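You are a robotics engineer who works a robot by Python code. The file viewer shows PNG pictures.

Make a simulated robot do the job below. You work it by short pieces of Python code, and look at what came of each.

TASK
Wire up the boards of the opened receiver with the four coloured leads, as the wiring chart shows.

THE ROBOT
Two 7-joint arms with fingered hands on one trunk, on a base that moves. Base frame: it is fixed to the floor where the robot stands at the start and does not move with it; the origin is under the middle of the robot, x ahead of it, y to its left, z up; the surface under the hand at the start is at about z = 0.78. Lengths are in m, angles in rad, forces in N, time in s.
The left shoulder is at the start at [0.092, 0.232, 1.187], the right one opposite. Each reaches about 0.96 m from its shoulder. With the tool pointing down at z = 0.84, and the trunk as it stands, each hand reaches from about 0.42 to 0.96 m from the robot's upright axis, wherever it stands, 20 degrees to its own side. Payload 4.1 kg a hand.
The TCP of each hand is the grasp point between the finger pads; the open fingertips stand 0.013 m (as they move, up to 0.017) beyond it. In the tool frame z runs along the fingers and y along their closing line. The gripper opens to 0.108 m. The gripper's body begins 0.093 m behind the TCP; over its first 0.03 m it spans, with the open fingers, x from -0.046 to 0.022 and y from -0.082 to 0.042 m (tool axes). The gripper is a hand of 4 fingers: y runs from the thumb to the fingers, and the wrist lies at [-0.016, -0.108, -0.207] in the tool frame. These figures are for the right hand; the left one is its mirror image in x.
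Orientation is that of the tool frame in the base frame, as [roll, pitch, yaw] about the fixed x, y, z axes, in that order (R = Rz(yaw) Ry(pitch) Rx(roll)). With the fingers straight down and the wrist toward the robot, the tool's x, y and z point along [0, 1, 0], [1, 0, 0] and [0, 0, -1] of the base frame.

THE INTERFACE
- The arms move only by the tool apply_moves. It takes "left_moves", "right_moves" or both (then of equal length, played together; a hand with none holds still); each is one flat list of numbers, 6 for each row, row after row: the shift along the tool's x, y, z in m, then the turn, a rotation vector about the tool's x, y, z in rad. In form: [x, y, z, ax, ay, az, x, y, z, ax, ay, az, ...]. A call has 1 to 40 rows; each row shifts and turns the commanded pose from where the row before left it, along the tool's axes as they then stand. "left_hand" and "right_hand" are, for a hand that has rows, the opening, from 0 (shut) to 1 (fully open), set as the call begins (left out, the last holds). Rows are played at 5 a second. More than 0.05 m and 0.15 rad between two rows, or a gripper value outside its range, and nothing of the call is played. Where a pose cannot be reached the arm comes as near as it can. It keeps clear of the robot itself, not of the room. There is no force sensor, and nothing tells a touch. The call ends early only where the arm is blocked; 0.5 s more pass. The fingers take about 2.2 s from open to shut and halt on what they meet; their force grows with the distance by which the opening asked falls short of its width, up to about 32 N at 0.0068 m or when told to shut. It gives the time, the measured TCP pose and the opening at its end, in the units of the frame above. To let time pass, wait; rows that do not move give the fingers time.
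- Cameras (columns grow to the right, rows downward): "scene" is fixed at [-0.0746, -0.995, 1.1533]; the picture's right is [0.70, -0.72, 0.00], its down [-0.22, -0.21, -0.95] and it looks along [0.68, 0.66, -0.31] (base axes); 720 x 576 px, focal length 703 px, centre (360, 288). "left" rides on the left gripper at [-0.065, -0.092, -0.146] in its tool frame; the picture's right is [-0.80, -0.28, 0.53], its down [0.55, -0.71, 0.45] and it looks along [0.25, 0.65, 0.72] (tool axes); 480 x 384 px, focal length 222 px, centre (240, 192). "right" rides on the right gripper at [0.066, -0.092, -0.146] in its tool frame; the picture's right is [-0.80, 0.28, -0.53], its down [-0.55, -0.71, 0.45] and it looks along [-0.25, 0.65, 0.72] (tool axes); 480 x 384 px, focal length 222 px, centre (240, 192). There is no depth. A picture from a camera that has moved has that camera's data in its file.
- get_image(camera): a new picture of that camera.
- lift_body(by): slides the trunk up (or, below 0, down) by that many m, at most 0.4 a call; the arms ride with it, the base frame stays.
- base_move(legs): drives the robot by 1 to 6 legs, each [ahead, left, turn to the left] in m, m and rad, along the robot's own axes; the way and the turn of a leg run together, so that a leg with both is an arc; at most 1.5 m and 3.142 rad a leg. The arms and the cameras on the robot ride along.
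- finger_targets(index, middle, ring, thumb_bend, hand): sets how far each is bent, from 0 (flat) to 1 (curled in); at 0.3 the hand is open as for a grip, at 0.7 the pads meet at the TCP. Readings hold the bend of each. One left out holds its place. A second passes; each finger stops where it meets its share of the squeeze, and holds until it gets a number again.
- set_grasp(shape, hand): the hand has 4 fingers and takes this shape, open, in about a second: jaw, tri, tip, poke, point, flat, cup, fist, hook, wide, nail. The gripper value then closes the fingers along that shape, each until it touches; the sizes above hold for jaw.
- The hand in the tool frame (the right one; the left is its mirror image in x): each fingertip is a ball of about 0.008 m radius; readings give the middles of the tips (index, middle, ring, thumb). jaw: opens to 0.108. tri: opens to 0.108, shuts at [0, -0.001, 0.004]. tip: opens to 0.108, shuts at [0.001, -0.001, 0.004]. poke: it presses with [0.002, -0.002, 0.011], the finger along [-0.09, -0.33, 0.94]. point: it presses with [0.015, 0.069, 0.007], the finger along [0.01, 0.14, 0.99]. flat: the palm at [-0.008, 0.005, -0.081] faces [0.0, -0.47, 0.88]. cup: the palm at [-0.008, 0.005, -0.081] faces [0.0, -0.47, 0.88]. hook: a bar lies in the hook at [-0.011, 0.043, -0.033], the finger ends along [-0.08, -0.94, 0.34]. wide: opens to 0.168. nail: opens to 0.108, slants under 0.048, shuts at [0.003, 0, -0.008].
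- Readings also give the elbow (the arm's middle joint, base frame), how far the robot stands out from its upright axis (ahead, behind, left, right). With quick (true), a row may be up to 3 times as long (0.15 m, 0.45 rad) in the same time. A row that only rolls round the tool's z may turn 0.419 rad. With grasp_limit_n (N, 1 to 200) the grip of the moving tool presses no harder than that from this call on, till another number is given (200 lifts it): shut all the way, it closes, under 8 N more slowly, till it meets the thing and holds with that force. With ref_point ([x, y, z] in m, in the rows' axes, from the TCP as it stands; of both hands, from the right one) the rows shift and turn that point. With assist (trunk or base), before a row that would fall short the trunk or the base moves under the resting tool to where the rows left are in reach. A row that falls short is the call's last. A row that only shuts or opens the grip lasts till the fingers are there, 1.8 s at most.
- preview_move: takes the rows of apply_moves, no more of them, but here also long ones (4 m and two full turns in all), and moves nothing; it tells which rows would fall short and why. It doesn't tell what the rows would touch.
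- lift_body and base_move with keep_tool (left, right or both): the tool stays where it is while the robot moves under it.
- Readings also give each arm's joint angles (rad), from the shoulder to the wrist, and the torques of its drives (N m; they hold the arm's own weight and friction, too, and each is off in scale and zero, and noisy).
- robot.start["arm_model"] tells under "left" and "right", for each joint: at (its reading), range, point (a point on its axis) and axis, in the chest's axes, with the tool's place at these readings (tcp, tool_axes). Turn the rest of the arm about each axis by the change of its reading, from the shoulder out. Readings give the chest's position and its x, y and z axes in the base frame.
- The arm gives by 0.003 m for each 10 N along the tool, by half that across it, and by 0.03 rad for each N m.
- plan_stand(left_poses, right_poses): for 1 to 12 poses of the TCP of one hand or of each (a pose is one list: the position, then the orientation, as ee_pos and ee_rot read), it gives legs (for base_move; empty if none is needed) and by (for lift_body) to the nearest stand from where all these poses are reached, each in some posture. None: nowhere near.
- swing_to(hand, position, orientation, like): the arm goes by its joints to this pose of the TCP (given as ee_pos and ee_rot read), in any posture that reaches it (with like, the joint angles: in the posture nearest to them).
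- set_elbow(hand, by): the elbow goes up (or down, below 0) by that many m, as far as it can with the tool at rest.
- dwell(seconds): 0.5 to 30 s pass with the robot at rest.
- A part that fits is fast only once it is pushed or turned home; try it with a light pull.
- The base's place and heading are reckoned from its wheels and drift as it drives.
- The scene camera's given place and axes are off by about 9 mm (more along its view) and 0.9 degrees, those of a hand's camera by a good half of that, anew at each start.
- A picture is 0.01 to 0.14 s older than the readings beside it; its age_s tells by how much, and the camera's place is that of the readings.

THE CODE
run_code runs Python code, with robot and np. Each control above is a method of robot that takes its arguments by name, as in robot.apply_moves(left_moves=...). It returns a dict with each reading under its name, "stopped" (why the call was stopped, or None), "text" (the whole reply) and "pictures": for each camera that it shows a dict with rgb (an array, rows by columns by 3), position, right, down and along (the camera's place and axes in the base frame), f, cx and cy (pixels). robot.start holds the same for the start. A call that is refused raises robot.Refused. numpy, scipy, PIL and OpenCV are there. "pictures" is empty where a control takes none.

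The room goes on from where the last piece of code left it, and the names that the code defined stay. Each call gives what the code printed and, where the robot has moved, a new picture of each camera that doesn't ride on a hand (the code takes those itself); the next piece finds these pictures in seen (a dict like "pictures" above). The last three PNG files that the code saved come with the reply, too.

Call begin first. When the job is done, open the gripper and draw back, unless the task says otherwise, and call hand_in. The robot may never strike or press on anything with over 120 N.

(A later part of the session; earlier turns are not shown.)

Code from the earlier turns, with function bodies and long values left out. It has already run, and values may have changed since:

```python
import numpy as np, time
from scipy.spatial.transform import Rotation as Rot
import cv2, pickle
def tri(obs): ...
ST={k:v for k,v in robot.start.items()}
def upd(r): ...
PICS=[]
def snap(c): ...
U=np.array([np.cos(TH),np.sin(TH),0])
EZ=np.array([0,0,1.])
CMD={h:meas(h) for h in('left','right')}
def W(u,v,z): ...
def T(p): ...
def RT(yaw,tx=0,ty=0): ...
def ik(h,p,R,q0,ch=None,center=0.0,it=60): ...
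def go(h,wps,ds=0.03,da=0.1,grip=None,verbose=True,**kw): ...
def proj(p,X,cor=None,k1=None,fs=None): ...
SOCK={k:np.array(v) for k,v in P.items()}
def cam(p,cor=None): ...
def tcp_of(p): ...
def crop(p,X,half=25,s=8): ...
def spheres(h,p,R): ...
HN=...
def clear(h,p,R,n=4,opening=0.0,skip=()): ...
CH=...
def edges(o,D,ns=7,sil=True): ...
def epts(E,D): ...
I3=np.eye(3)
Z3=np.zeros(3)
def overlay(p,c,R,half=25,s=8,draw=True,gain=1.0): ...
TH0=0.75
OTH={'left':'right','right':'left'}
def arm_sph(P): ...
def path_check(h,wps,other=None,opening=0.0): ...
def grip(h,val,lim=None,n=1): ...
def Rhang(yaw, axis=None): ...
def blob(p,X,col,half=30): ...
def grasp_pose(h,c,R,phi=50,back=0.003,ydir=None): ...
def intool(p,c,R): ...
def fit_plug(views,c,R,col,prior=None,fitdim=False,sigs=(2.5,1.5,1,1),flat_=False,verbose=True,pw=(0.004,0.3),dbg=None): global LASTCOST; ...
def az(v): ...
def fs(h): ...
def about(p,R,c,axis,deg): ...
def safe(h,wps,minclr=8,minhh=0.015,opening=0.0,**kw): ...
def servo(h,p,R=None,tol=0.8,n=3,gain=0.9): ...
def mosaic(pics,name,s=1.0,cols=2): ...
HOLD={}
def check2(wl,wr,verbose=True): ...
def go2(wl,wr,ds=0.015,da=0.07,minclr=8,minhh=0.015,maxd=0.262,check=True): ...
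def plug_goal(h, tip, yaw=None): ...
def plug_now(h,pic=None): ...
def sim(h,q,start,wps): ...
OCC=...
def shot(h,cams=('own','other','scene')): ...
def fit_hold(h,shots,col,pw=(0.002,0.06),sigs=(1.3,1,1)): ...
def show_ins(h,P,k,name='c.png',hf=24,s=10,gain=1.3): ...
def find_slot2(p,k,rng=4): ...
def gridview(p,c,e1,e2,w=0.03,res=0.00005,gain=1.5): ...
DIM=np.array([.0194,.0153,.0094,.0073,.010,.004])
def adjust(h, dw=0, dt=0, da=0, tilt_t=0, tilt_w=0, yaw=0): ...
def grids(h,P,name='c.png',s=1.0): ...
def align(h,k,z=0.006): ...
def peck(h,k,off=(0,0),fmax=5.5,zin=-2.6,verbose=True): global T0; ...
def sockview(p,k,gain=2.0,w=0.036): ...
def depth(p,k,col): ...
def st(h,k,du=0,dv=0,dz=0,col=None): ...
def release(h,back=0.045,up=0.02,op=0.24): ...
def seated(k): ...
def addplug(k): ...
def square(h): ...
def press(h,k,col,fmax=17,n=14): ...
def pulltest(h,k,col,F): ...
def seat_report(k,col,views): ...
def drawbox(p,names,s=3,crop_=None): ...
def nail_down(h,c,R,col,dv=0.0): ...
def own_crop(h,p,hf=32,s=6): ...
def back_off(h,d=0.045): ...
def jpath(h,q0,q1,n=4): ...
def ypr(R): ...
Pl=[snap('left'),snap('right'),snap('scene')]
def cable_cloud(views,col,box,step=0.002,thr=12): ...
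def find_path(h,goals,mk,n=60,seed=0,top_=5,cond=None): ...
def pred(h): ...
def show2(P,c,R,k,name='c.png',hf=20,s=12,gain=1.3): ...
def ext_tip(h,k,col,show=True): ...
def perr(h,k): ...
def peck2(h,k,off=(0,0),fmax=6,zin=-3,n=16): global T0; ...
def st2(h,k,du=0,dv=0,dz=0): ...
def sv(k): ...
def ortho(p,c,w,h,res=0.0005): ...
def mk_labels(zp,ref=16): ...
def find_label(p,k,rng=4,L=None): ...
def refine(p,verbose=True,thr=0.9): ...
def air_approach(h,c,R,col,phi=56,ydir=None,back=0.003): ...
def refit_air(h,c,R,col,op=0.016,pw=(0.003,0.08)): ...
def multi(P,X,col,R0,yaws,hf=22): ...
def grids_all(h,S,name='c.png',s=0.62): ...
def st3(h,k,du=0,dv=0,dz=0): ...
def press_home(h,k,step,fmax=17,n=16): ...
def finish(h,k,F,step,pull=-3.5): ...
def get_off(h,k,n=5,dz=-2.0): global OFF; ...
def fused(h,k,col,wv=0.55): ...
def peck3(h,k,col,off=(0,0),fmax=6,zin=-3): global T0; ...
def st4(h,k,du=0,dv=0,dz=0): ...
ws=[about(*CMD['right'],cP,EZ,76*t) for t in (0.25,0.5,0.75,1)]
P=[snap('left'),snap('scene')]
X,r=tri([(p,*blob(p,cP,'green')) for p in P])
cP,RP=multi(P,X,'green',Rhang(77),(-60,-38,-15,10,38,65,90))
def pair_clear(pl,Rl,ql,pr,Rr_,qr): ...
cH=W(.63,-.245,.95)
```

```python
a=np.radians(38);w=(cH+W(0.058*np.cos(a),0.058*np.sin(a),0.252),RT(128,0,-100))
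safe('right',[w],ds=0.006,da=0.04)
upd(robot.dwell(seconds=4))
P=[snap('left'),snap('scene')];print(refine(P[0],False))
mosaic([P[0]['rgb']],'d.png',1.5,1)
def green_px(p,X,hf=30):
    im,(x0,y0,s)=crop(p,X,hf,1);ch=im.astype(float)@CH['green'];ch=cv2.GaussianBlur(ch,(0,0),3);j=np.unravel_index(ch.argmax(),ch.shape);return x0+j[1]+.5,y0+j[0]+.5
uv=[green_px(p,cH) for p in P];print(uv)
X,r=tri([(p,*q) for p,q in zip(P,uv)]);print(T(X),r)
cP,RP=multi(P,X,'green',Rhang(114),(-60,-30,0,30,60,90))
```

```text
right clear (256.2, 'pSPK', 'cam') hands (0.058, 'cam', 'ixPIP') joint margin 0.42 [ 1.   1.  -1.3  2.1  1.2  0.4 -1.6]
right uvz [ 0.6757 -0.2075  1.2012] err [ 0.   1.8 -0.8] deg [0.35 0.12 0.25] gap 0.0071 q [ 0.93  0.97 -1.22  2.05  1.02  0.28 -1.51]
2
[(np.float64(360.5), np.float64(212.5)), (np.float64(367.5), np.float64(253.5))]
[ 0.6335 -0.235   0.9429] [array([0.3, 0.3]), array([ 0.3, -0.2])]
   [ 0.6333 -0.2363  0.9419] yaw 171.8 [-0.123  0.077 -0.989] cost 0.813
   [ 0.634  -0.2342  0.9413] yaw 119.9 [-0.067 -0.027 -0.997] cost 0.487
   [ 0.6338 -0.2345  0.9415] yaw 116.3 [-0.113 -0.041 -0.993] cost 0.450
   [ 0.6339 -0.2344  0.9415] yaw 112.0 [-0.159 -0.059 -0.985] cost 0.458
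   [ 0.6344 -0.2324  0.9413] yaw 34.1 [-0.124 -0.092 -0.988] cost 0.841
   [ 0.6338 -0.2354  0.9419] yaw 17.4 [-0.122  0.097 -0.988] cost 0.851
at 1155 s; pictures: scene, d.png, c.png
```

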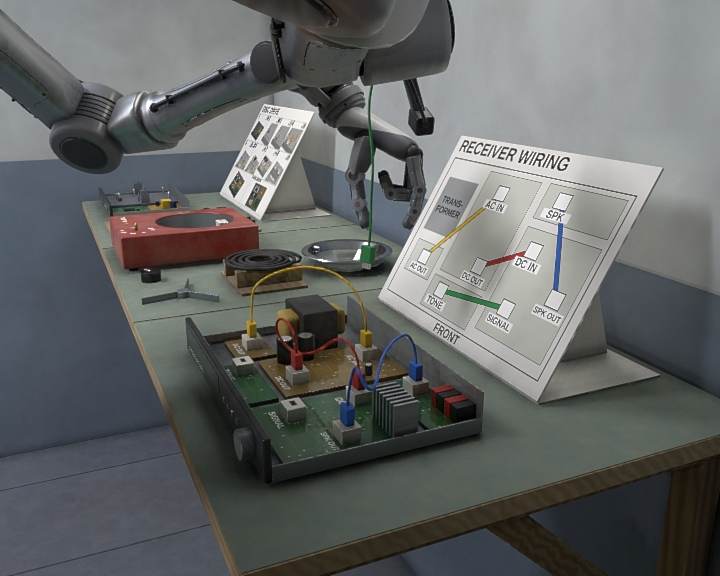

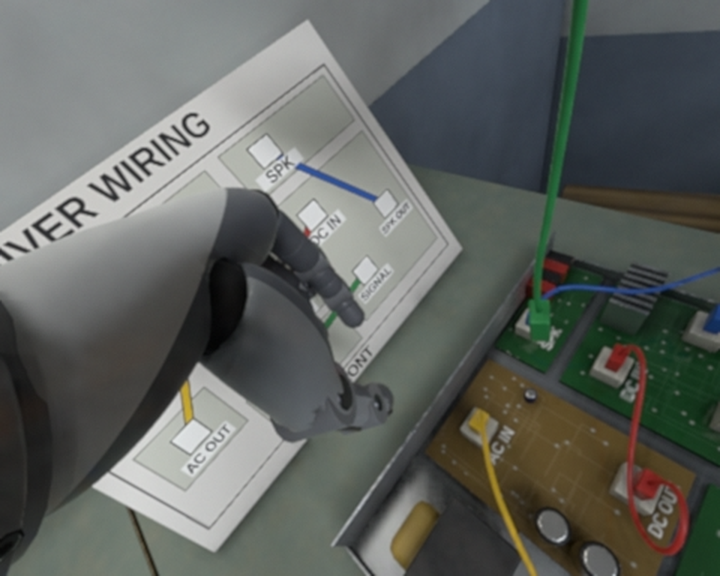

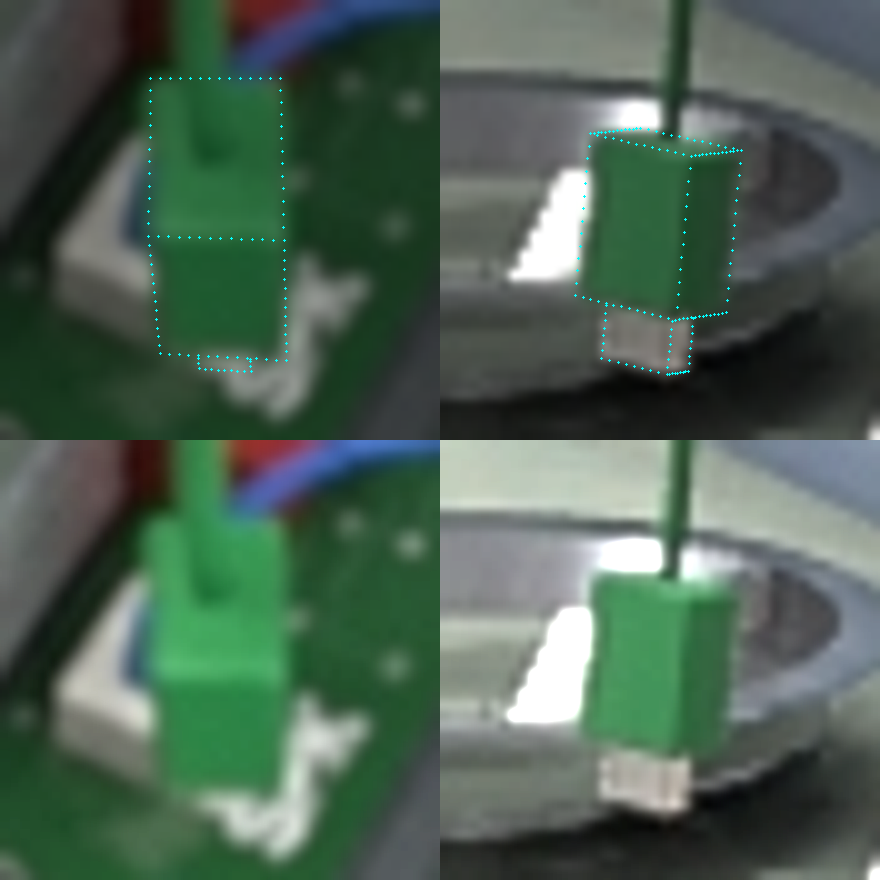

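```python
pg,Rg=grasp_pose('left',cP,RP,-14,back=0.004);print(T(pg),ypr(Rg))
hz=Rg[:,2].copy();hz[2]=0;hz/=np.linalg.norm(hz)
safe('left',[(pg-0.045*hz,Rg)],ds=0.01,da=0.06,opening=0.02)
b=servo('left',pg-0.03*hz,n=2,tol=1.2,gain=0.9)
go('left',[(CMD['left'][0]+0.026*hz,None)],ds=0.005)
b=servo('left',pg,n=2,gain=0.7)
upd(robot.dwell(seconds=1.5))
def refit_air(h,c,R,col,op=0.016,pw=(0.003,0.08),cams=None):
    P=[snap(x) for x in (cams or (h,OTH[h],'scene'))]
    for p in P:
        if p['cam']!='scene': refine(p,False)
    t,M=tcp_of(P[0]);S=OCC.copy();S[:,1]+=np.sign(S[:,1])*op/2
    if h=='left': S[:,0]*=-1
    oc=[(t+M@s[:3],s[3]) for s in S]
    c2,R2=fit_plug([(p,I3,Z3,oc) for p in P],c,R,col,sigs=(1.5,1,1),pw=pw)
    print('n',P[0].get('n'),'moved',(T(c2-c)*1000).round(1),'yaw %.1f -> %.1f'%(az(R[:,0]),az(R2[:,0])),T(R2[:,2]).round(3),'in tool',(M.T@(c2-t)*1000).round(1))
    mosaic([overlay(p,c2,R2,36,6,d,gain=1.3) for d in (True,False) for p in P],'c.png',1,len(P))
    return c2,R2,P
c2,R2,P=refit_air('left',cP,RP,'green',op=0.03,pw=(0.003,0.2),cams=('left','scene'))
print('want',(Rg.T@(cP-pg)*1000).round(1))
```

```text
[ 0.6361 -0.2334  0.9479] [-63.7   0.8 -20.8]
left clear (99.6, 'pACIN', 'thT') hands (0.057, 'cam', 'ixPIP') joint margin 0.73 [ 0.8  0.4 -0.7  1.4  1.3 -1.3 -0.2]
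left uvz [ 0.6765 -0.2133  0.9457] err [-0.6  1.6 -2.2] deg [-0.44 -0.06 -0.13] gap 0.0394 q [ 0.83  0.38 -0.68  1.42  1.31 -1.28 -0.2 ]
  to go [-13.   -8.4   1.6]
  to go [-2.1 -1.4  1.5]
  to go [-0.9 -0.6  0.2]
left uvz [ 0.6406 -0.2307  0.9486] err [ 0.8  3.7 -2.1] deg [-0.37 -0.08 -0.09] gap 0.0394 q [ 0.78  0.38 -0.7   1.57  1.25 -1.28 -0.09]
  to go [-4.5 -3.  -0.4]
  to go [-2.  -0.6 -0.5]
  to go [-0.8 -0.1  0.7]
px [624, 563] cost/px 0.421
n 7 moved [ 0.2  0.8 -0.1] yaw 116.3 -> 116.2 [-0.12  -0.055 -0.991] in tool [-0.4 -1.   6.4]
want [-0.  -0.   6.9]
at 1166 s; pictures: scene, c.png
```

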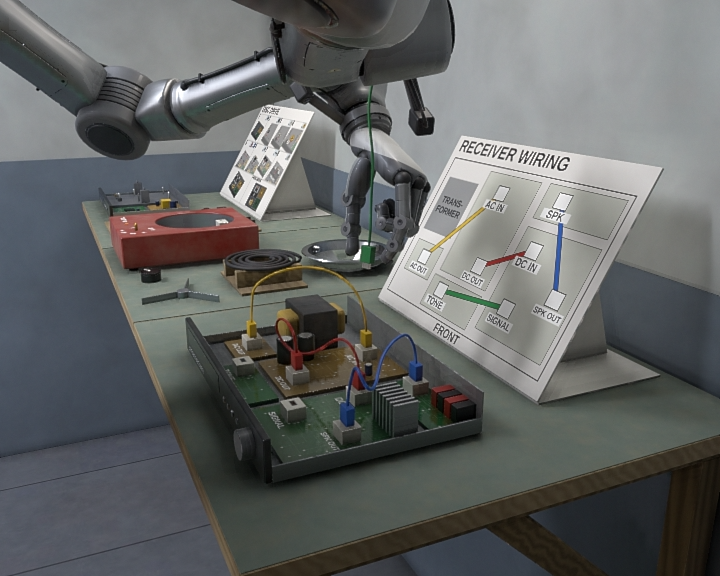

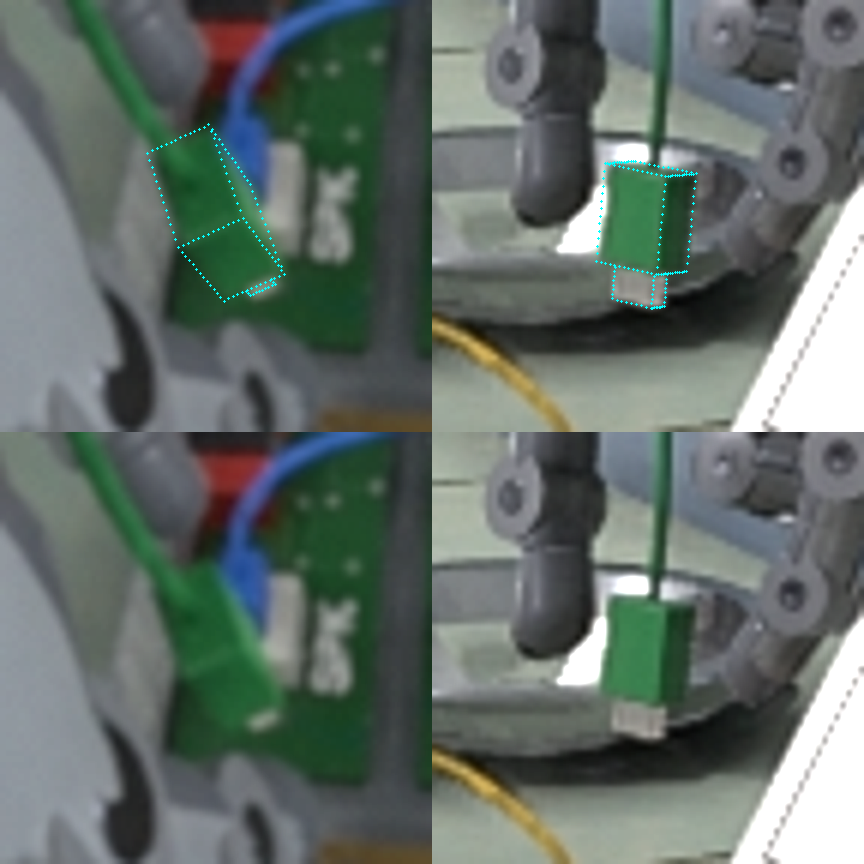

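```python
cP,RP=c2,R2
grip('left',0.23,None,4)
pg,_=grasp_pose('left',cP,RP,-14,back=0.004);b=servo('left',pg,n=1,gain=0.6)
grip('left',0.0,5,6);grip('left',0.0,22,4)
P=[snap('left'),snap('scene')];refine(P[0],False)
HOLD['left']=intool(P[0],cP,RP);print(HOLD['left'][0],ST['left_finger_gap'],ST['right_finger_gap'])
mosaic([overlay(p,cP,RP,36,6,d,gain=1.3) for d in (True,False) for p in P],'c.png',1,4)
```

```text
left gap 0.0246 tips [0.0001, 0.02, 0.004] [0.0013, -0.0207, 0.003]
  to go [-0.5  0.8  0.5]
  to go [-1.5  0.5 -0.6]
left gap 0.0107 tips [-0.0006, 0.014, 0.004] [0.0, -0.014, 0.0037]
left gap 0.0104 tips [-0.0013, 0.0128, 0.0044] [0.0003, -0.0117, 0.0026]
[-0.0009 -0.0011  0.0078] 0.0104 0.0071
at 1172 s; pictures: scene, c.png
```

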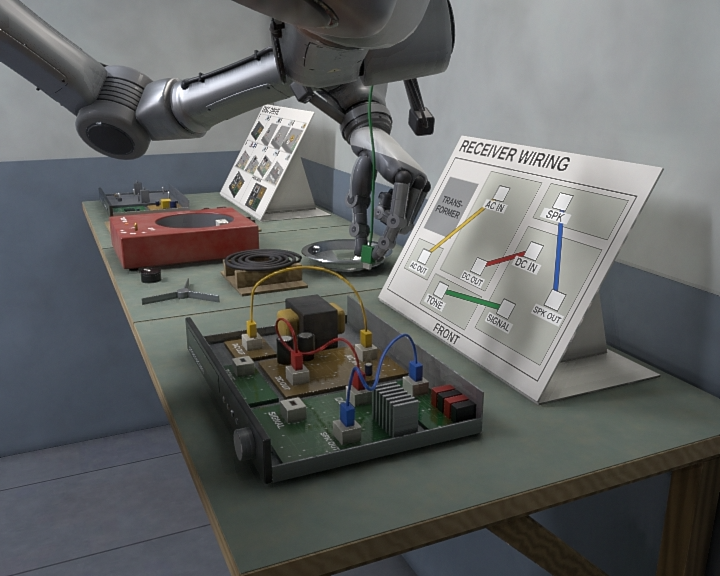

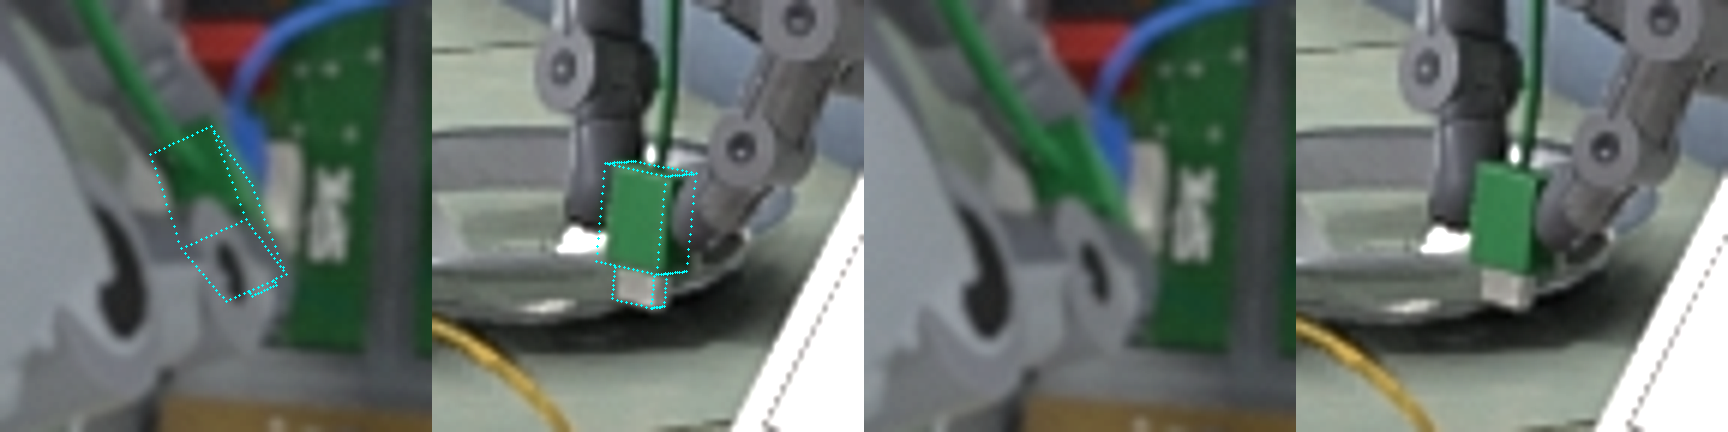

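```python
def near(cam_,u,v,z,tol=0.03):
    c=[p for p in PICS[-450:] if p['cam']==cam_ and p.get('n',0)>=4 and np.linalg.norm(T(p['tcp'][0])-[u,v,z])<tol];return c[0]
VW=[near('left',.7214,-.0105,.969),near('right',.6773,-.3612,.9989),near('right',.5875,-.3427,.9892),snap('scene')]
CAB={}
for col,box,thr in (('red',[(.50,.62),(-.32,-.15),(.826,.92)],20),('yellow',[(.50,.68),(-.22,-.07),(.846,.93)],28)):
    G=cable_cloud(VW,col,box,0.0012,thr);CAB[col]=G;print(col,len(G),G.min(0),G.max(0))
CAB['blue']=cable_cloud([Pl[0],Pl[2]],'blue',[(.53,.61),(-.42,-.30),(.83,.92)],0.0015,thr=34)
square('left');square('right')
def cabclear(h,p,R,n=4,opening=0.0):
    C,r=spheres(h,p,R);Ct=T(C);out=[]
    for col,G in CAB.items():
        if not len(G): continue
        D=np.linalg.norm(Ct[:,None]-G[None],axis=2);d=D.min(1)-r
        for i in np.argsort(d)[:2]: out.append((round(float(d[i])*1000,1),col,HN[i],G[D[i].argmin()].round(3)))
    return sorted(out,key=lambda x:x[0])[:n]
for k in ('TONE','SIG'):
    for h in ('left','right'):
        for up in (-0.008,0.015):
            g=plug_goal(h,SOCK[k]+up*EZ);print(k,h,up,ypr(g[1]),[x for x in clear(h,*g,5) if x[1]!='s'+k][:2],cabclear(h,*g,3))
```

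```text
red 16093 [ 0.5276 -0.32    0.826 ] [ 0.6188 -0.1508  0.91  ]
yellow 5433 [ 0.5144 -0.22    0.846 ] [ 0.6536 -0.0712  0.9108]
TONE left -0.008 [-89.3   0.3 -13.5] [(11.3, 'pDCOUT', 'rPIP'), (18.9, 'pDCOUT', 'mPIP')] [(-8.3, 'red', 'rPIP', array([ 0.536, -0.201,  0.86 ])), (-8.1, 'yellow', 'rPIP', array([ 0.535, -0.201,  0.859])), (-6.2, 'red', 'rDIP', array([ 0.541, -0.175,  0.863]))]
TONE left 0.015 [-89.3   0.3 -13.5] [(28.9, 'panel', 'thT'), (29.8, 'panel', 'ixT')] [(-6.6, 'red', 'rPIP', array([ 0.54 , -0.2  ,  0.875])), (-5.4, 'yellow', 'rPIP', array([ 0.541, -0.2  ,  0.875])), (9.4, 'red', 'rDIP', array([ 0.541, -0.176,  0.864]))]
TONE right -0.008 [90.8  0.2 21.2] [(13.0, 'caps', 'rPIP'), (18.4, 'caps', 'rDIP')] [(-10.3, 'red', 'rDIP', array([ 0.541, -0.175,  0.855])), (-9.7, 'yellow', 'rDIP', array([ 0.542, -0.174,  0.853])), (-7.1, 'yellow', 'rMCP', array([ 0.56 , -0.129,  0.901]))]
TONE right 0.015 [90.8  0.2 21.2] [(28.7, 'panel', 'ixT'), (28.7, 'panel', 'thT')] [(-5.2, 'yellow', 'rP', array([ 0.555, -0.136,  0.905])), (-0.0, 'yellow', 'rMCP', array([ 0.565, -0.135,  0.907])), (2.0, 'red', 'rDIP', array([ 0.541, -0.175,  0.864]))]
SIG left -0.008 [-89.3   0.3 -13.5] [(16.2, 'pSPKOUT', 'mPIP'), (20.1, 'floor', 'ixT')] [(8.0, 'blue', 'rPIP', array([ 0.57 , -0.351,  0.855])), (14.1, 'red', 'rDIP', array([ 0.576, -0.296,  0.855])), (14.3, 'blue', 'rP', array([ 0.569, -0.352,  0.857]))]
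SIG left 0.015 [-89.3   0.3 -13.5] [(33.7, 'pSPKOUT', 'ixDIP'), (34.6, 'pSPKOUT', 'mPIP')] [(17.9, 'blue', 'rPIP', array([ 0.569, -0.352,  0.857])), (26.7, 'blue', 'mPIP', array([ 0.566, -0.358,  0.858])), (27.1, 'red', 'rDIP', array([ 0.579, -0.29 ,  0.862]))]
SIG right -0.008 [90.8  0.2 21.2] [(15.4, 'pSPKOUT', 'thP'), (18.7, 'pSPKOUT', 'thIP')] [(-2.2, 'red', 'rPIP', array([ 0.57 , -0.282,  0.849])), (-0.3, 'red', 'rP', array([ 0.586, -0.271,  0.875])), (12.8, 'blue', 'thMCP', array([ 0.557, -0.381,  0.87 ]))]
SIG right 0.015 [90.8  0.2 21.2] [(26.7, 'pSPKOUT', 'thIP'), (33.3, 'pDCIN', 'rPIP')] [(7.1, 'red', 'rPIP', array([ 0.576, -0.279,  0.862])), (10.4, 'red', 'rP', array([ 0.588, -0.262,  0.882])), (25.8, 'blue', 'thMCP', array([ 0.557, -0.381,  0.87 ]))]
at 1172 s; pictures: none, as the robot has not moved
```

```python
gl=plug_goal('left',W(.51,-.18,.915));gr=plug_goal('right',W(.52,-.37,.915))
wl=[(W(.63,-.20,.97),RT(-75,0,-16)),(W(.58,-.18,.96),RT(-85,0,-14)),gl]
wr=[(W(.68,-.31,1.14),RT(115,0,-70)),(W(.60,-.36,1.03),RT(100,0,-25)),gr]
for n in (1,2,3): print(check2(wl[:n],wr[:n]))
print(sim('right',ST['right_joint angles'],CMD['right'],wr+[plug_goal('right',SOCK['SIG'])]))
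print(sim('left',ST['left_joint angles'],CMD['left'],wl+[plug_goal('left',SOCK['TONE'])]))
```

```text
clear {'left': (106.3, 'pACIN', 'thT'), 'right': (245.1, 'chart', 'thT')} hands (0.046, 'wrist', 'ixDIP') arms 0.046 max dist 0.247 margins {'left': 0.65, 'right': 0.34} [ 0.8  0.4 -0.7  1.6  1.3 -1.4 -0.3] [ 0.7  1.1 -0.9  2.2  1.1 -0.3 -1.2]
(106.3, 0.046, np.float64(0.33920097711152497), np.float64(0.2473961832772855))
clear {'left': (106.3, 'pACIN', 'thT'), 'right': (183.0, 'pDCIN', 'ixT')} hands (0.046, 'wrist', 'ixDIP') arms 0.046 max dist 0.247 margins {'left': 0.6, 'right': 0.28} [ 0.7  0.5 -0.7  1.8  1.4 -1.4 -0.4] [ 0.8  1.1 -0.9  2.2  1.3 -0.8 -0.7]
(106.3, 0.046, np.float64(0.27598817322864866), np.float64(0.2473961832772855))
clear {'left': (96.1, 'pDCOUT', 'ixT'), 'right': (91.7, 'pSPKOUT', 'thT')} hands (0.046, 'wrist', 'ixDIP') arms 0.046 max dist 0.247 margins {'left': 0.56, 'right': 0.28} [ 0.6  0.5 -0.8  2.   1.3 -1.4 -0.3] [ 0.8  1.  -1.   1.9  1.9 -1.2 -0.6]
(91.7, 0.046, np.float64(0.27598817322864866), np.float64(0.2473961832772855))
(0.28, array([ 0.77,  0.74, -1.15,  1.67,  1.71, -1.04, -0.66]), array([ 0.39, -0.65,  1.14]))
(0.56, array([ 0.51,  0.5 , -0.85,  1.81,  1.23, -1.27, -0.51]), array([0.31, 0.17, 1.04]))
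at 1172 s; pictures: none, as the robot has not moved
```

```python
go2(wl,wr,ds=0.012,da=0.06)
grip('left',0,200,3);grip('right',0,200,3)
print(ST.get('left_opening'),ST.get('right_opening'))
P=[snap('left'),snap('right'),snap('scene')]
mosaic([p['rgb'] for p in P[:2]],'a.png',1.6,2)
```

```text
clear {'left': (96.1, 'pDCOUT', 'ixT'), 'right': (91.7, 'pSPKOUT', 'thT')} hands (0.046, 'wrist', 'ixDIP') arms 0.046 max dist 0.247 margins {'left': 0.56, 'right': 0.28} [ 0.6  0.5 -0.8  2.   1.3 -1.4 -0.3] [ 0.8  1.  -1.   1.9  1.9 -1.2 -0.6]
left uvz [ 0.5143 -0.1783  0.9375] err [ 1.6  2.8 -1.8] deg [-0.73 -0.    0.27] gap 0.0101 q [ 0.62  0.56 -0.76  1.97  1.34 -1.39 -0.34]
right uvz [ 0.5218 -0.3662  0.9376] err [-1.   3.5 -0.5] deg [-0.1  -0.18 -0.19] gap 0.0071 q [ 0.82  0.95 -1.01  1.88  1.84 -1.16 -0.59]
left gap 0.0095 tips [-0.0009, 0.0138, 0.0036] [-0.0002, -0.0115, 0.0031]
right gap 0.0069 tips [0.0007, 0.0111, 0.0039] [-0.0004, -0.0127, 0.0031]
None None
at 1186 s; pictures: scene, a.png
```

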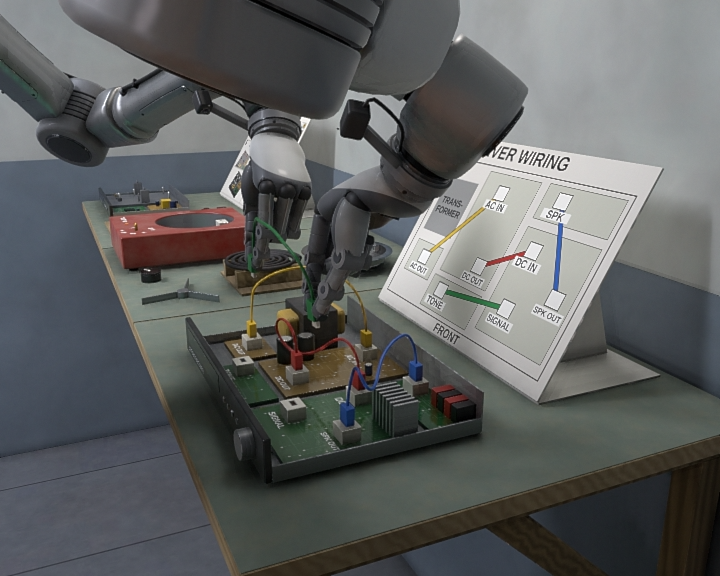

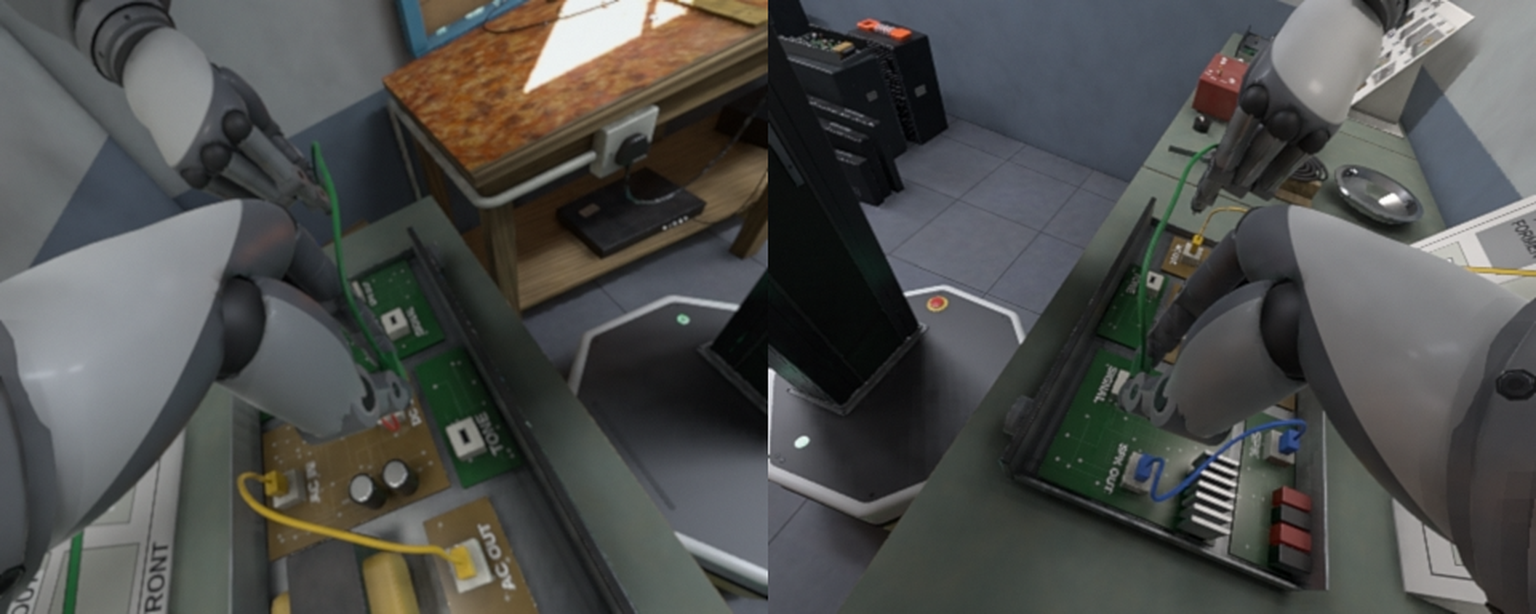

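```python
SL=[shot('left')];SR=[shot('right')]
show_ins('left',SL[0],'TONE','a.png',hf=22,s=10)
show_ins('right',SR[0],'SIG','b.png',hf=22,s=10)
```

```text
tip - slot (u,v,z mm) [ 18.15  -1.12 104.8 ] axis [-0.001 -0.014 -1.   ] yaw 90.9
tip - slot (u,v,z mm) [  6.65 -57.32 106.81] axis [ 0.003  0.    -1.   ] yaw 90.6
at 1193 s; pictures: a.png, b.png
```

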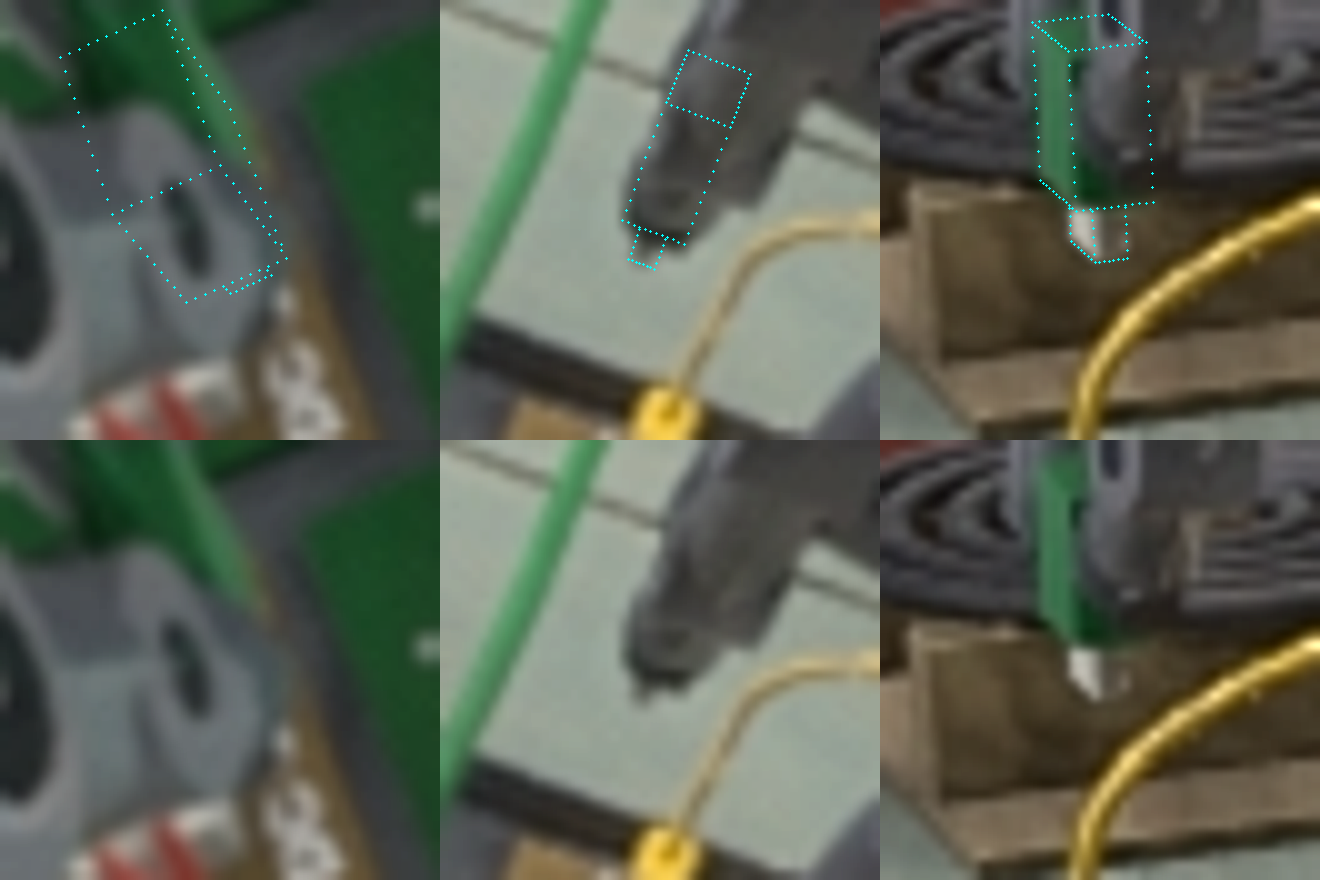

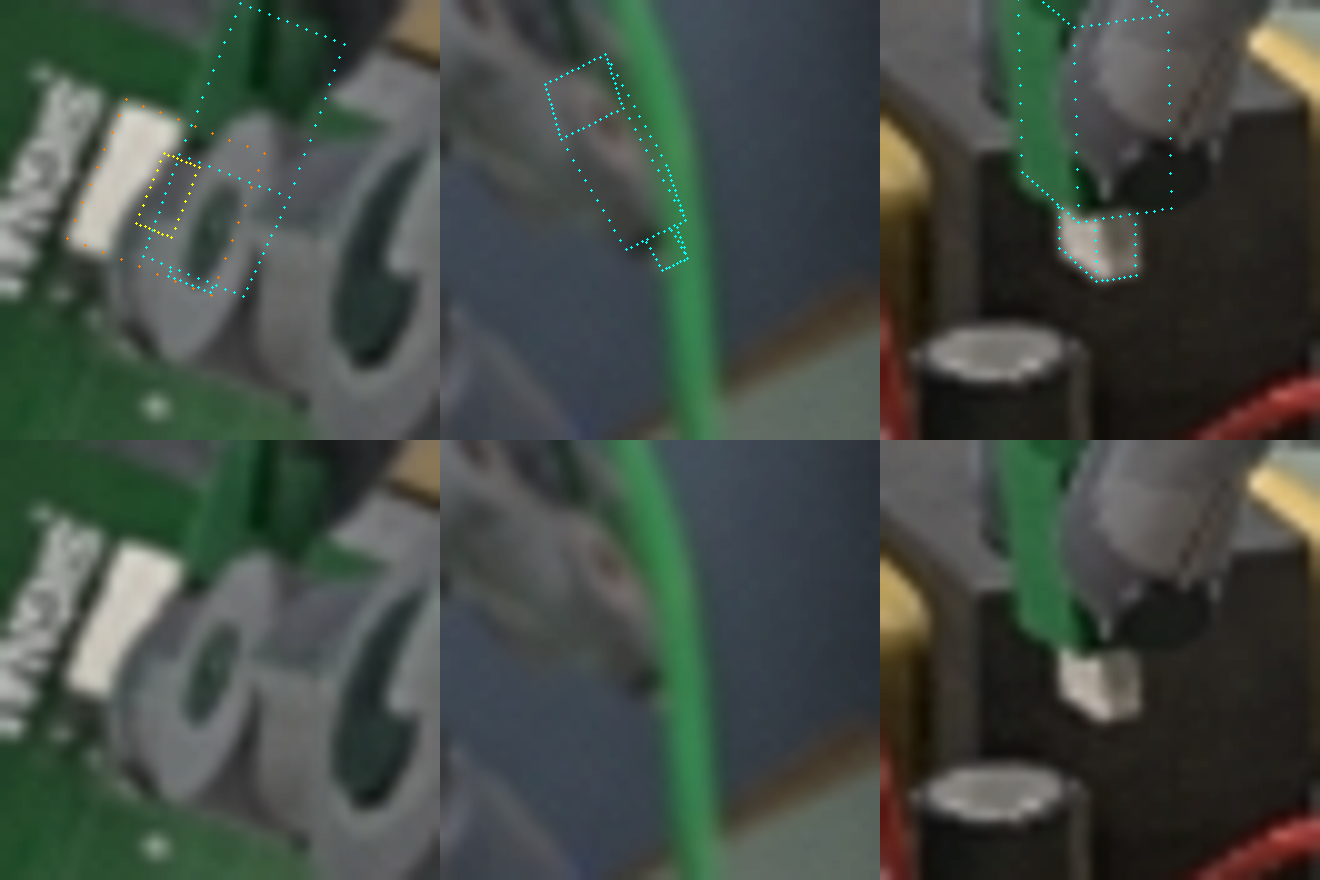

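```python
tipL=W(0.51,-0.18,0.915)
for yw in (90+35,90-30):
    g=plug_goal('left',tipL,yaw=yw)
    print(yw,path_check('left',[g]))
```

```text
left clear (94.5, 'pDCOUT', 'ixT') hands (0.068, 'ixMCP', 'ixMCP') joint margin 0.35 [ 0.4  0.5 -0.7  2.2  0.9 -1.3  0.2]
125 (94.5, 0.068, np.float64(0.3546408278184243))
left clear (96.3, 'pDCOUT', 'ixT') hands (0.046, 'rMCP', 'ixMCP') joint margin 0.40 [ 0.8  0.5 -0.8  1.8  1.6 -1.6 -0.8]
60 (96.3, 0.046, np.float64(0.4005046777701018))
at 1193 s; pictures: none, as the robot has not moved
```

```python
SL=[]
for yw in (90+35,90-30,90+TH0):
    safe('left',[plug_goal('left',tipL,yaw=yw)],ds=0.012,da=0.08)
    SL.append(shot('left'))
fit_hold('left',SL,'green',pw=(0.002,0.03))
grids_all('left',SL,'a.png')
```

```text
left clear (94.5, 'pDCOUT', 'ixT') hands (0.068, 'ixMCP', 'ixMCP') joint margin 0.35 [ 0.4  0.5 -0.7  2.2  0.9 -1.3  0.2]
left uvz [ 0.5142 -0.1767  0.9395] err [1.4 2.6 0.2] deg [-0.64  0.13 -0.19] gap 0.0095 q [ 0.42  0.54 -0.72  2.16  0.87 -1.31  0.23]
left clear (94.6, 'pDCOUT', 'ixT') hands (0.046, 'rMCP', 'ixMCP') joint margin 0.39 [ 0.8  0.5 -0.9  1.8  1.6 -1.6 -0.8]
left uvz [ 0.5126 -0.181   0.938 ] err [ 0.9  1.3 -1.3] deg [-0.59  0.09  0.15] gap 0.0095 q [ 0.8   0.5  -0.85  1.78  1.6  -1.58 -0.8 ]
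left clear (96.1, 'pDCOUT', 'ixT') hands (0.048, 'rMCP', 'ixMCP') joint margin 0.44 [ 0.6  0.6 -0.8  2.   1.4 -1.4 -0.3]
left uvz [ 0.5138 -0.1777  0.9393] err [ 1.   3.4 -0. ] deg [-0.56 -0.34  0.05] gap 0.0088 q [ 0.63  0.57 -0.77  1.97  1.35 -1.37 -0.34]
px [411, 300, 461, 413, 230, 228, 413, 146, 285] cost/px 0.433
left in tool [-1.7  2.2  7.2] tip shift [-0.6  1.7 -0.7] turn [-0.4  5.1  0.8] phi 13.9
at 1209 s; pictures: scene, a.png
```

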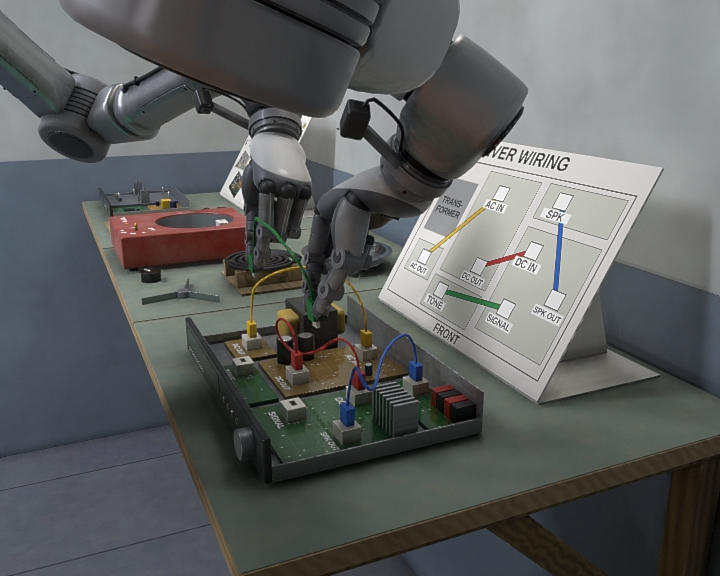

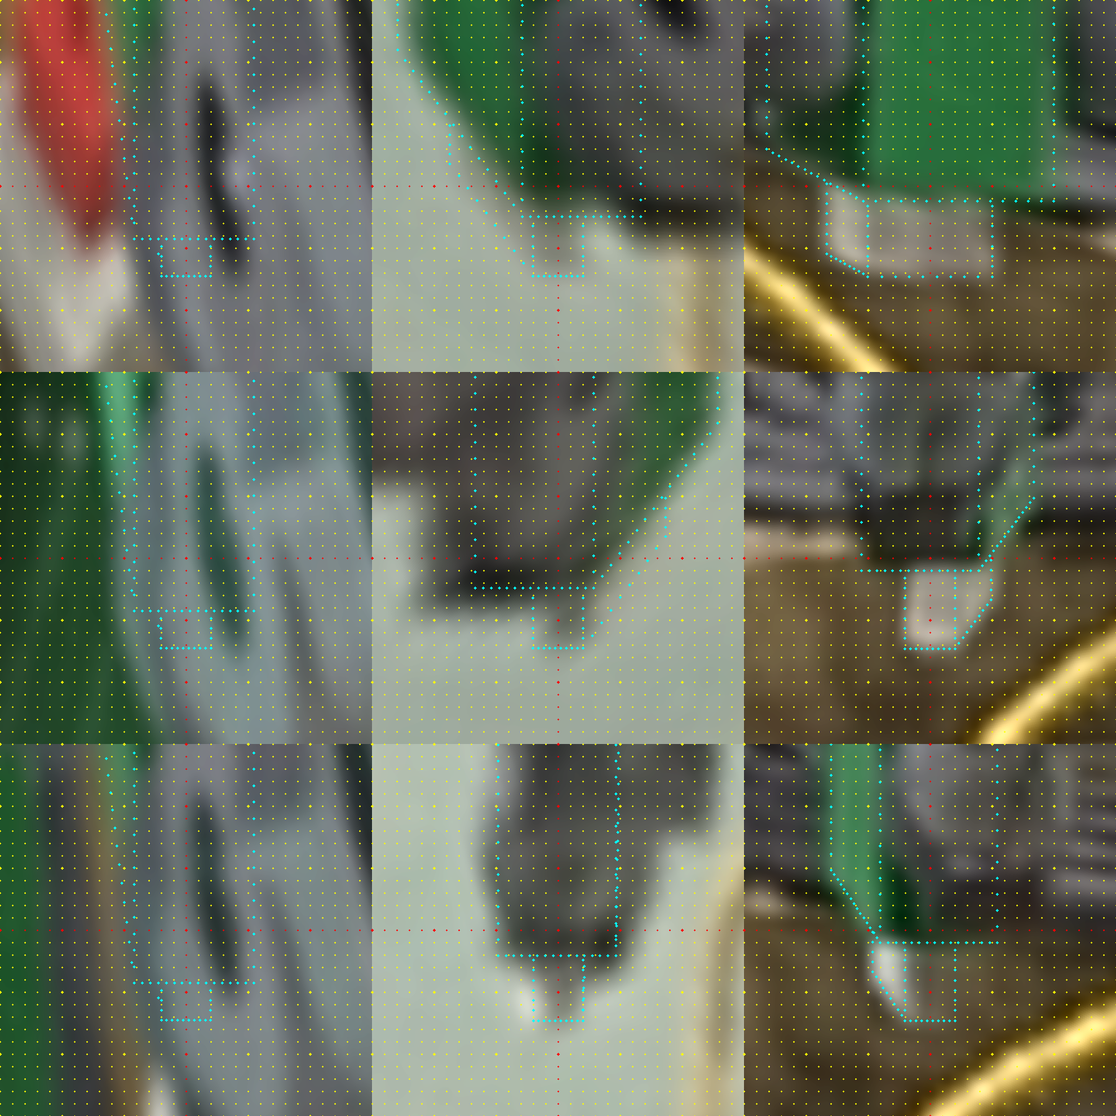

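```python
def whole(h,S,name,idx=(1,2),hf=22,s=9):
    ims=[];raw=[]
    for P in S:
        c,R=plug_now(h,P[0])
        for i in idx:
            p=P[i]
            im,info=crop(p,c,hf,s);im=np.clip(im*1.3,0,255).astype(np.uint8)
            o=R.T@(cam(p)[0]-c)
            for q in proj(p,c+epts(edges(o,DIM,10,False),DIM)@R.T): cv2.circle(im,(int((q[0]-info[0])*s),int((q[1]-info[1])*s)),1,(0,255,255),-1)
            ims.append(im)
    n=len(idx)
    ims=[ims[j*n+i] for i in range(n) for j in range(len(S))]
    mosaic(ims,name,1,len(S))
whole('left',SL,'a.png',hf=24,s=10)
print({k:v for k,v in ST.items() if 'left' in k})
```

```text
{'left_ee_pos': [0.4098, -0.3572, 0.9393], 'left_ee_rot': [3.137, 0.229, -0.371], 'left_finger_gap': 0.0088, 'left_shape': 'tip', 'left_bend': [0.64, 1.0, 1.0, 0.67], 'left_fingertips': [[0.0009, 0.0157, 0.004], [0.0087, -0.0032, -0.0634], [0.0266, -0.0051, -0.0707], [-0.0011, -0.0095, 0.0023]], 'left_joint angles': [0.63, 0.569, -0.773, 1.972, 1.347, -1.37, -0.342], 'left_joint torques': [17.61, 5.44, 7.97, 5.32, -0.19, 0.48, 0.36], 'left_elbow': [0.3961, 0.0457, 1.0789], 'trunk travel left (down, up)': [-0.834, 0.106], "left joints allow a turn about the tool's z of": [2.967, -1.745]}
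at 1209 s; pictures: a.png
```

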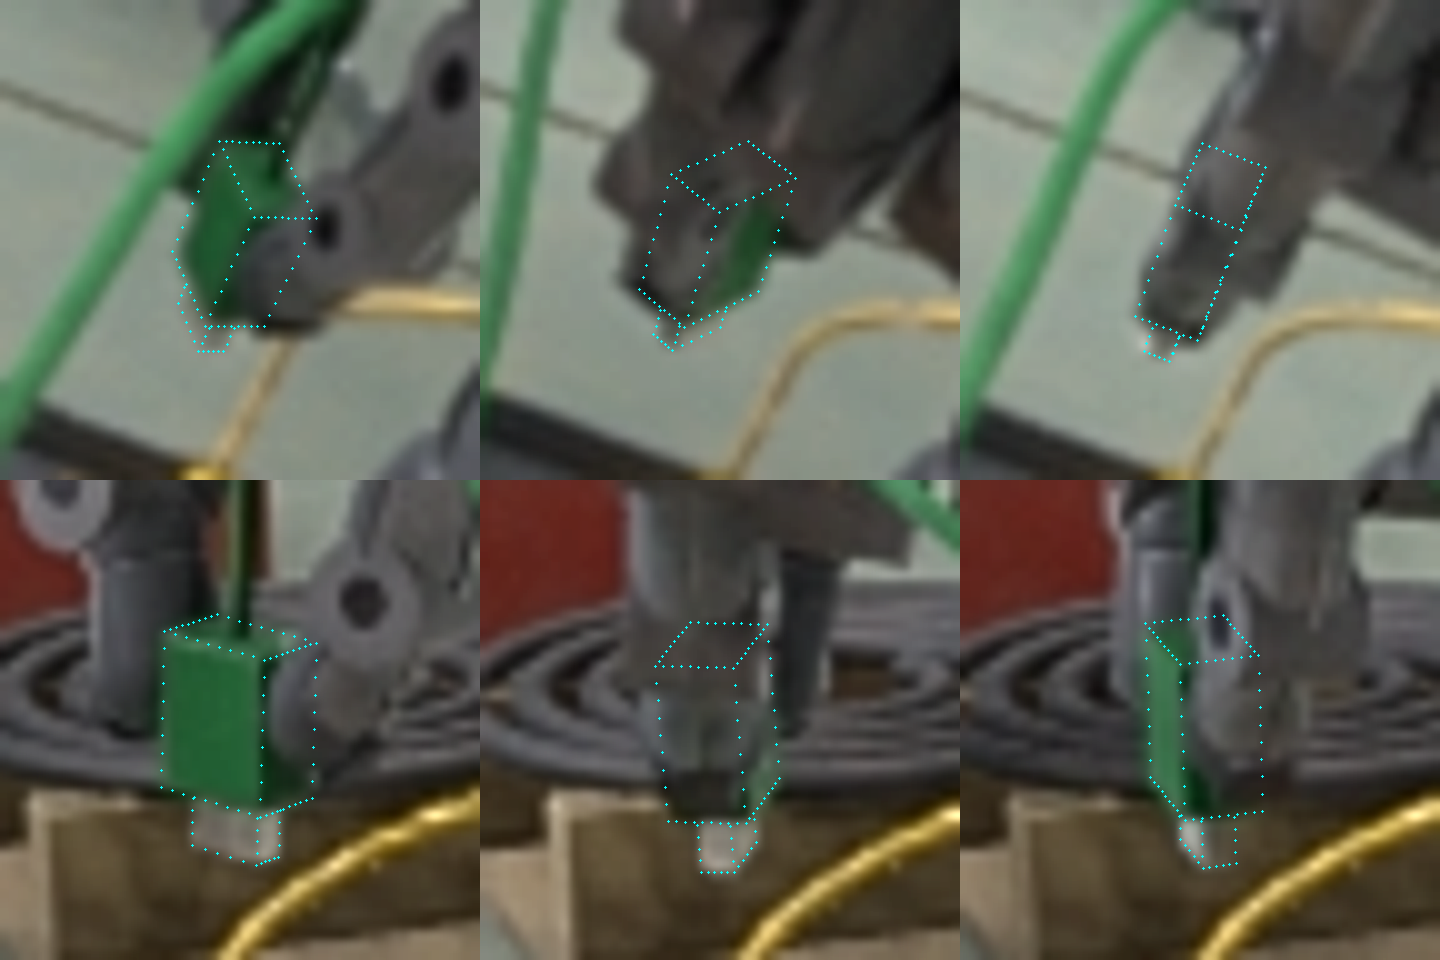

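```python
def tips(h): 
    f=np.array(ST[h+'_fingertips']);return (f[0]*1000).round(1),(f[3]*1000).round(1),ST[h+'_finger_gap']
SL=[]
for yw in (90+TH0,90+35,90-30,90+TH0):
    safe('left',[plug_goal('left',tipL,yaw=yw)],ds=0.012,da=0.08)
    print(tips('left'),tips('right'))
    SL.append(shot('left'))
fit_hold('left',SL,'green',pw=(0.002,0.03))
grids_all('left',SL[1:],'a.png')
```

```text
left clear (96.2, 'pDCOUT', 'ixT') hands (0.069, 'ixMCP', 'ixMCP') joint margin 0.56 [ 0.6  0.6 -0.7  2.   1.4 -1.3 -0.4]
left uvz [ 0.5134 -0.1724  0.9355] err [ 0.1  4.7 -2.9] deg [-0.36 -0.19  0.07] gap 0.0088 q [ 0.58  0.59 -0.73  1.97  1.4  -1.32 -0.41]
(array([ 0.9, 15.7,  4. ]), array([-1.1, -9.5,  2.3]), 0.0088) (array([ 1.1, 12.1,  4. ]), array([ -0.4, -12.7,   3.1]), 0.0068)
left clear (96.0, 'pDCOUT', 'ixT') hands (0.08, 'ixMCP', 'ixMCP') joint margin 0.34 [ 0.4  0.5 -0.7  2.2  0.8 -1.2  0.2]
left uvz [ 0.5127 -0.1722  0.9375] err [ 1.6  3.7 -0.9] deg [-0.49 -0.22  0.12] gap 0.0089 q [ 0.35  0.55 -0.69  2.19  0.84 -1.21  0.19]
(array([ 0.9, 15.7,  4. ]), array([-1.1, -9.5,  2.3]), 0.0089) (array([ 1.6, 11. ,  4. ]), array([ -0.4, -12.7,   3.1]), 0.0068)
left clear (96.1, 'pDCOUT', 'ixT') hands (0.057, 'rMCP', 'ixMCP') joint margin 0.36 [ 0.8  0.5 -0.8  1.7  1.7 -1.6 -0.9]
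left uvz [ 0.5138 -0.1771  0.9362] err [-0.5  2.1 -2.2] deg [-0.41  0.02 -0.18] gap 0.0089 q [ 0.78  0.51 -0.82  1.73  1.67 -1.57 -0.87]
(array([ 0.9, 15.7,  4. ]), array([-1.1, -9.5,  2.3]), 0.0089) (array([ 1.6, 11. ,  4. ]), array([ -0.4, -12.7,   3.1]), 0.0068)
left clear (97.0, 'pDCOUT', 'ixT') hands (0.061, 'rMCP', 'ixMCP') joint margin 0.46 [ 0.6  0.6 -0.8  2.   1.4 -1.3 -0.4]
left uvz [ 0.5139 -0.1743  0.9375] err [ 0.6  2.9 -0.9] deg [-0.31 -0.31 -0.06] gap 0.0089 q [ 0.6   0.6  -0.74  1.96  1.41 -1.3  -0.41]
(array([ 0.9, 15.7,  4. ]), array([-1.1, -9.5,  2.3]), 0.0089) (array([ 1.6, 11. ,  4. ]), array([ -0.4, -12.7,   3.1]), 0.0068)
px [420, 158, 313, 421, 290, 456, 421, 209, 228, 421, 168, 302] cost/px 0.462
left in tool [-1.8  3.7  6.9] tip shift [-0.1  0.6 -0.4] turn [-0.2  3.1 -1. ] phi 14.0
at 1226 s; pictures: scene, a.png
```

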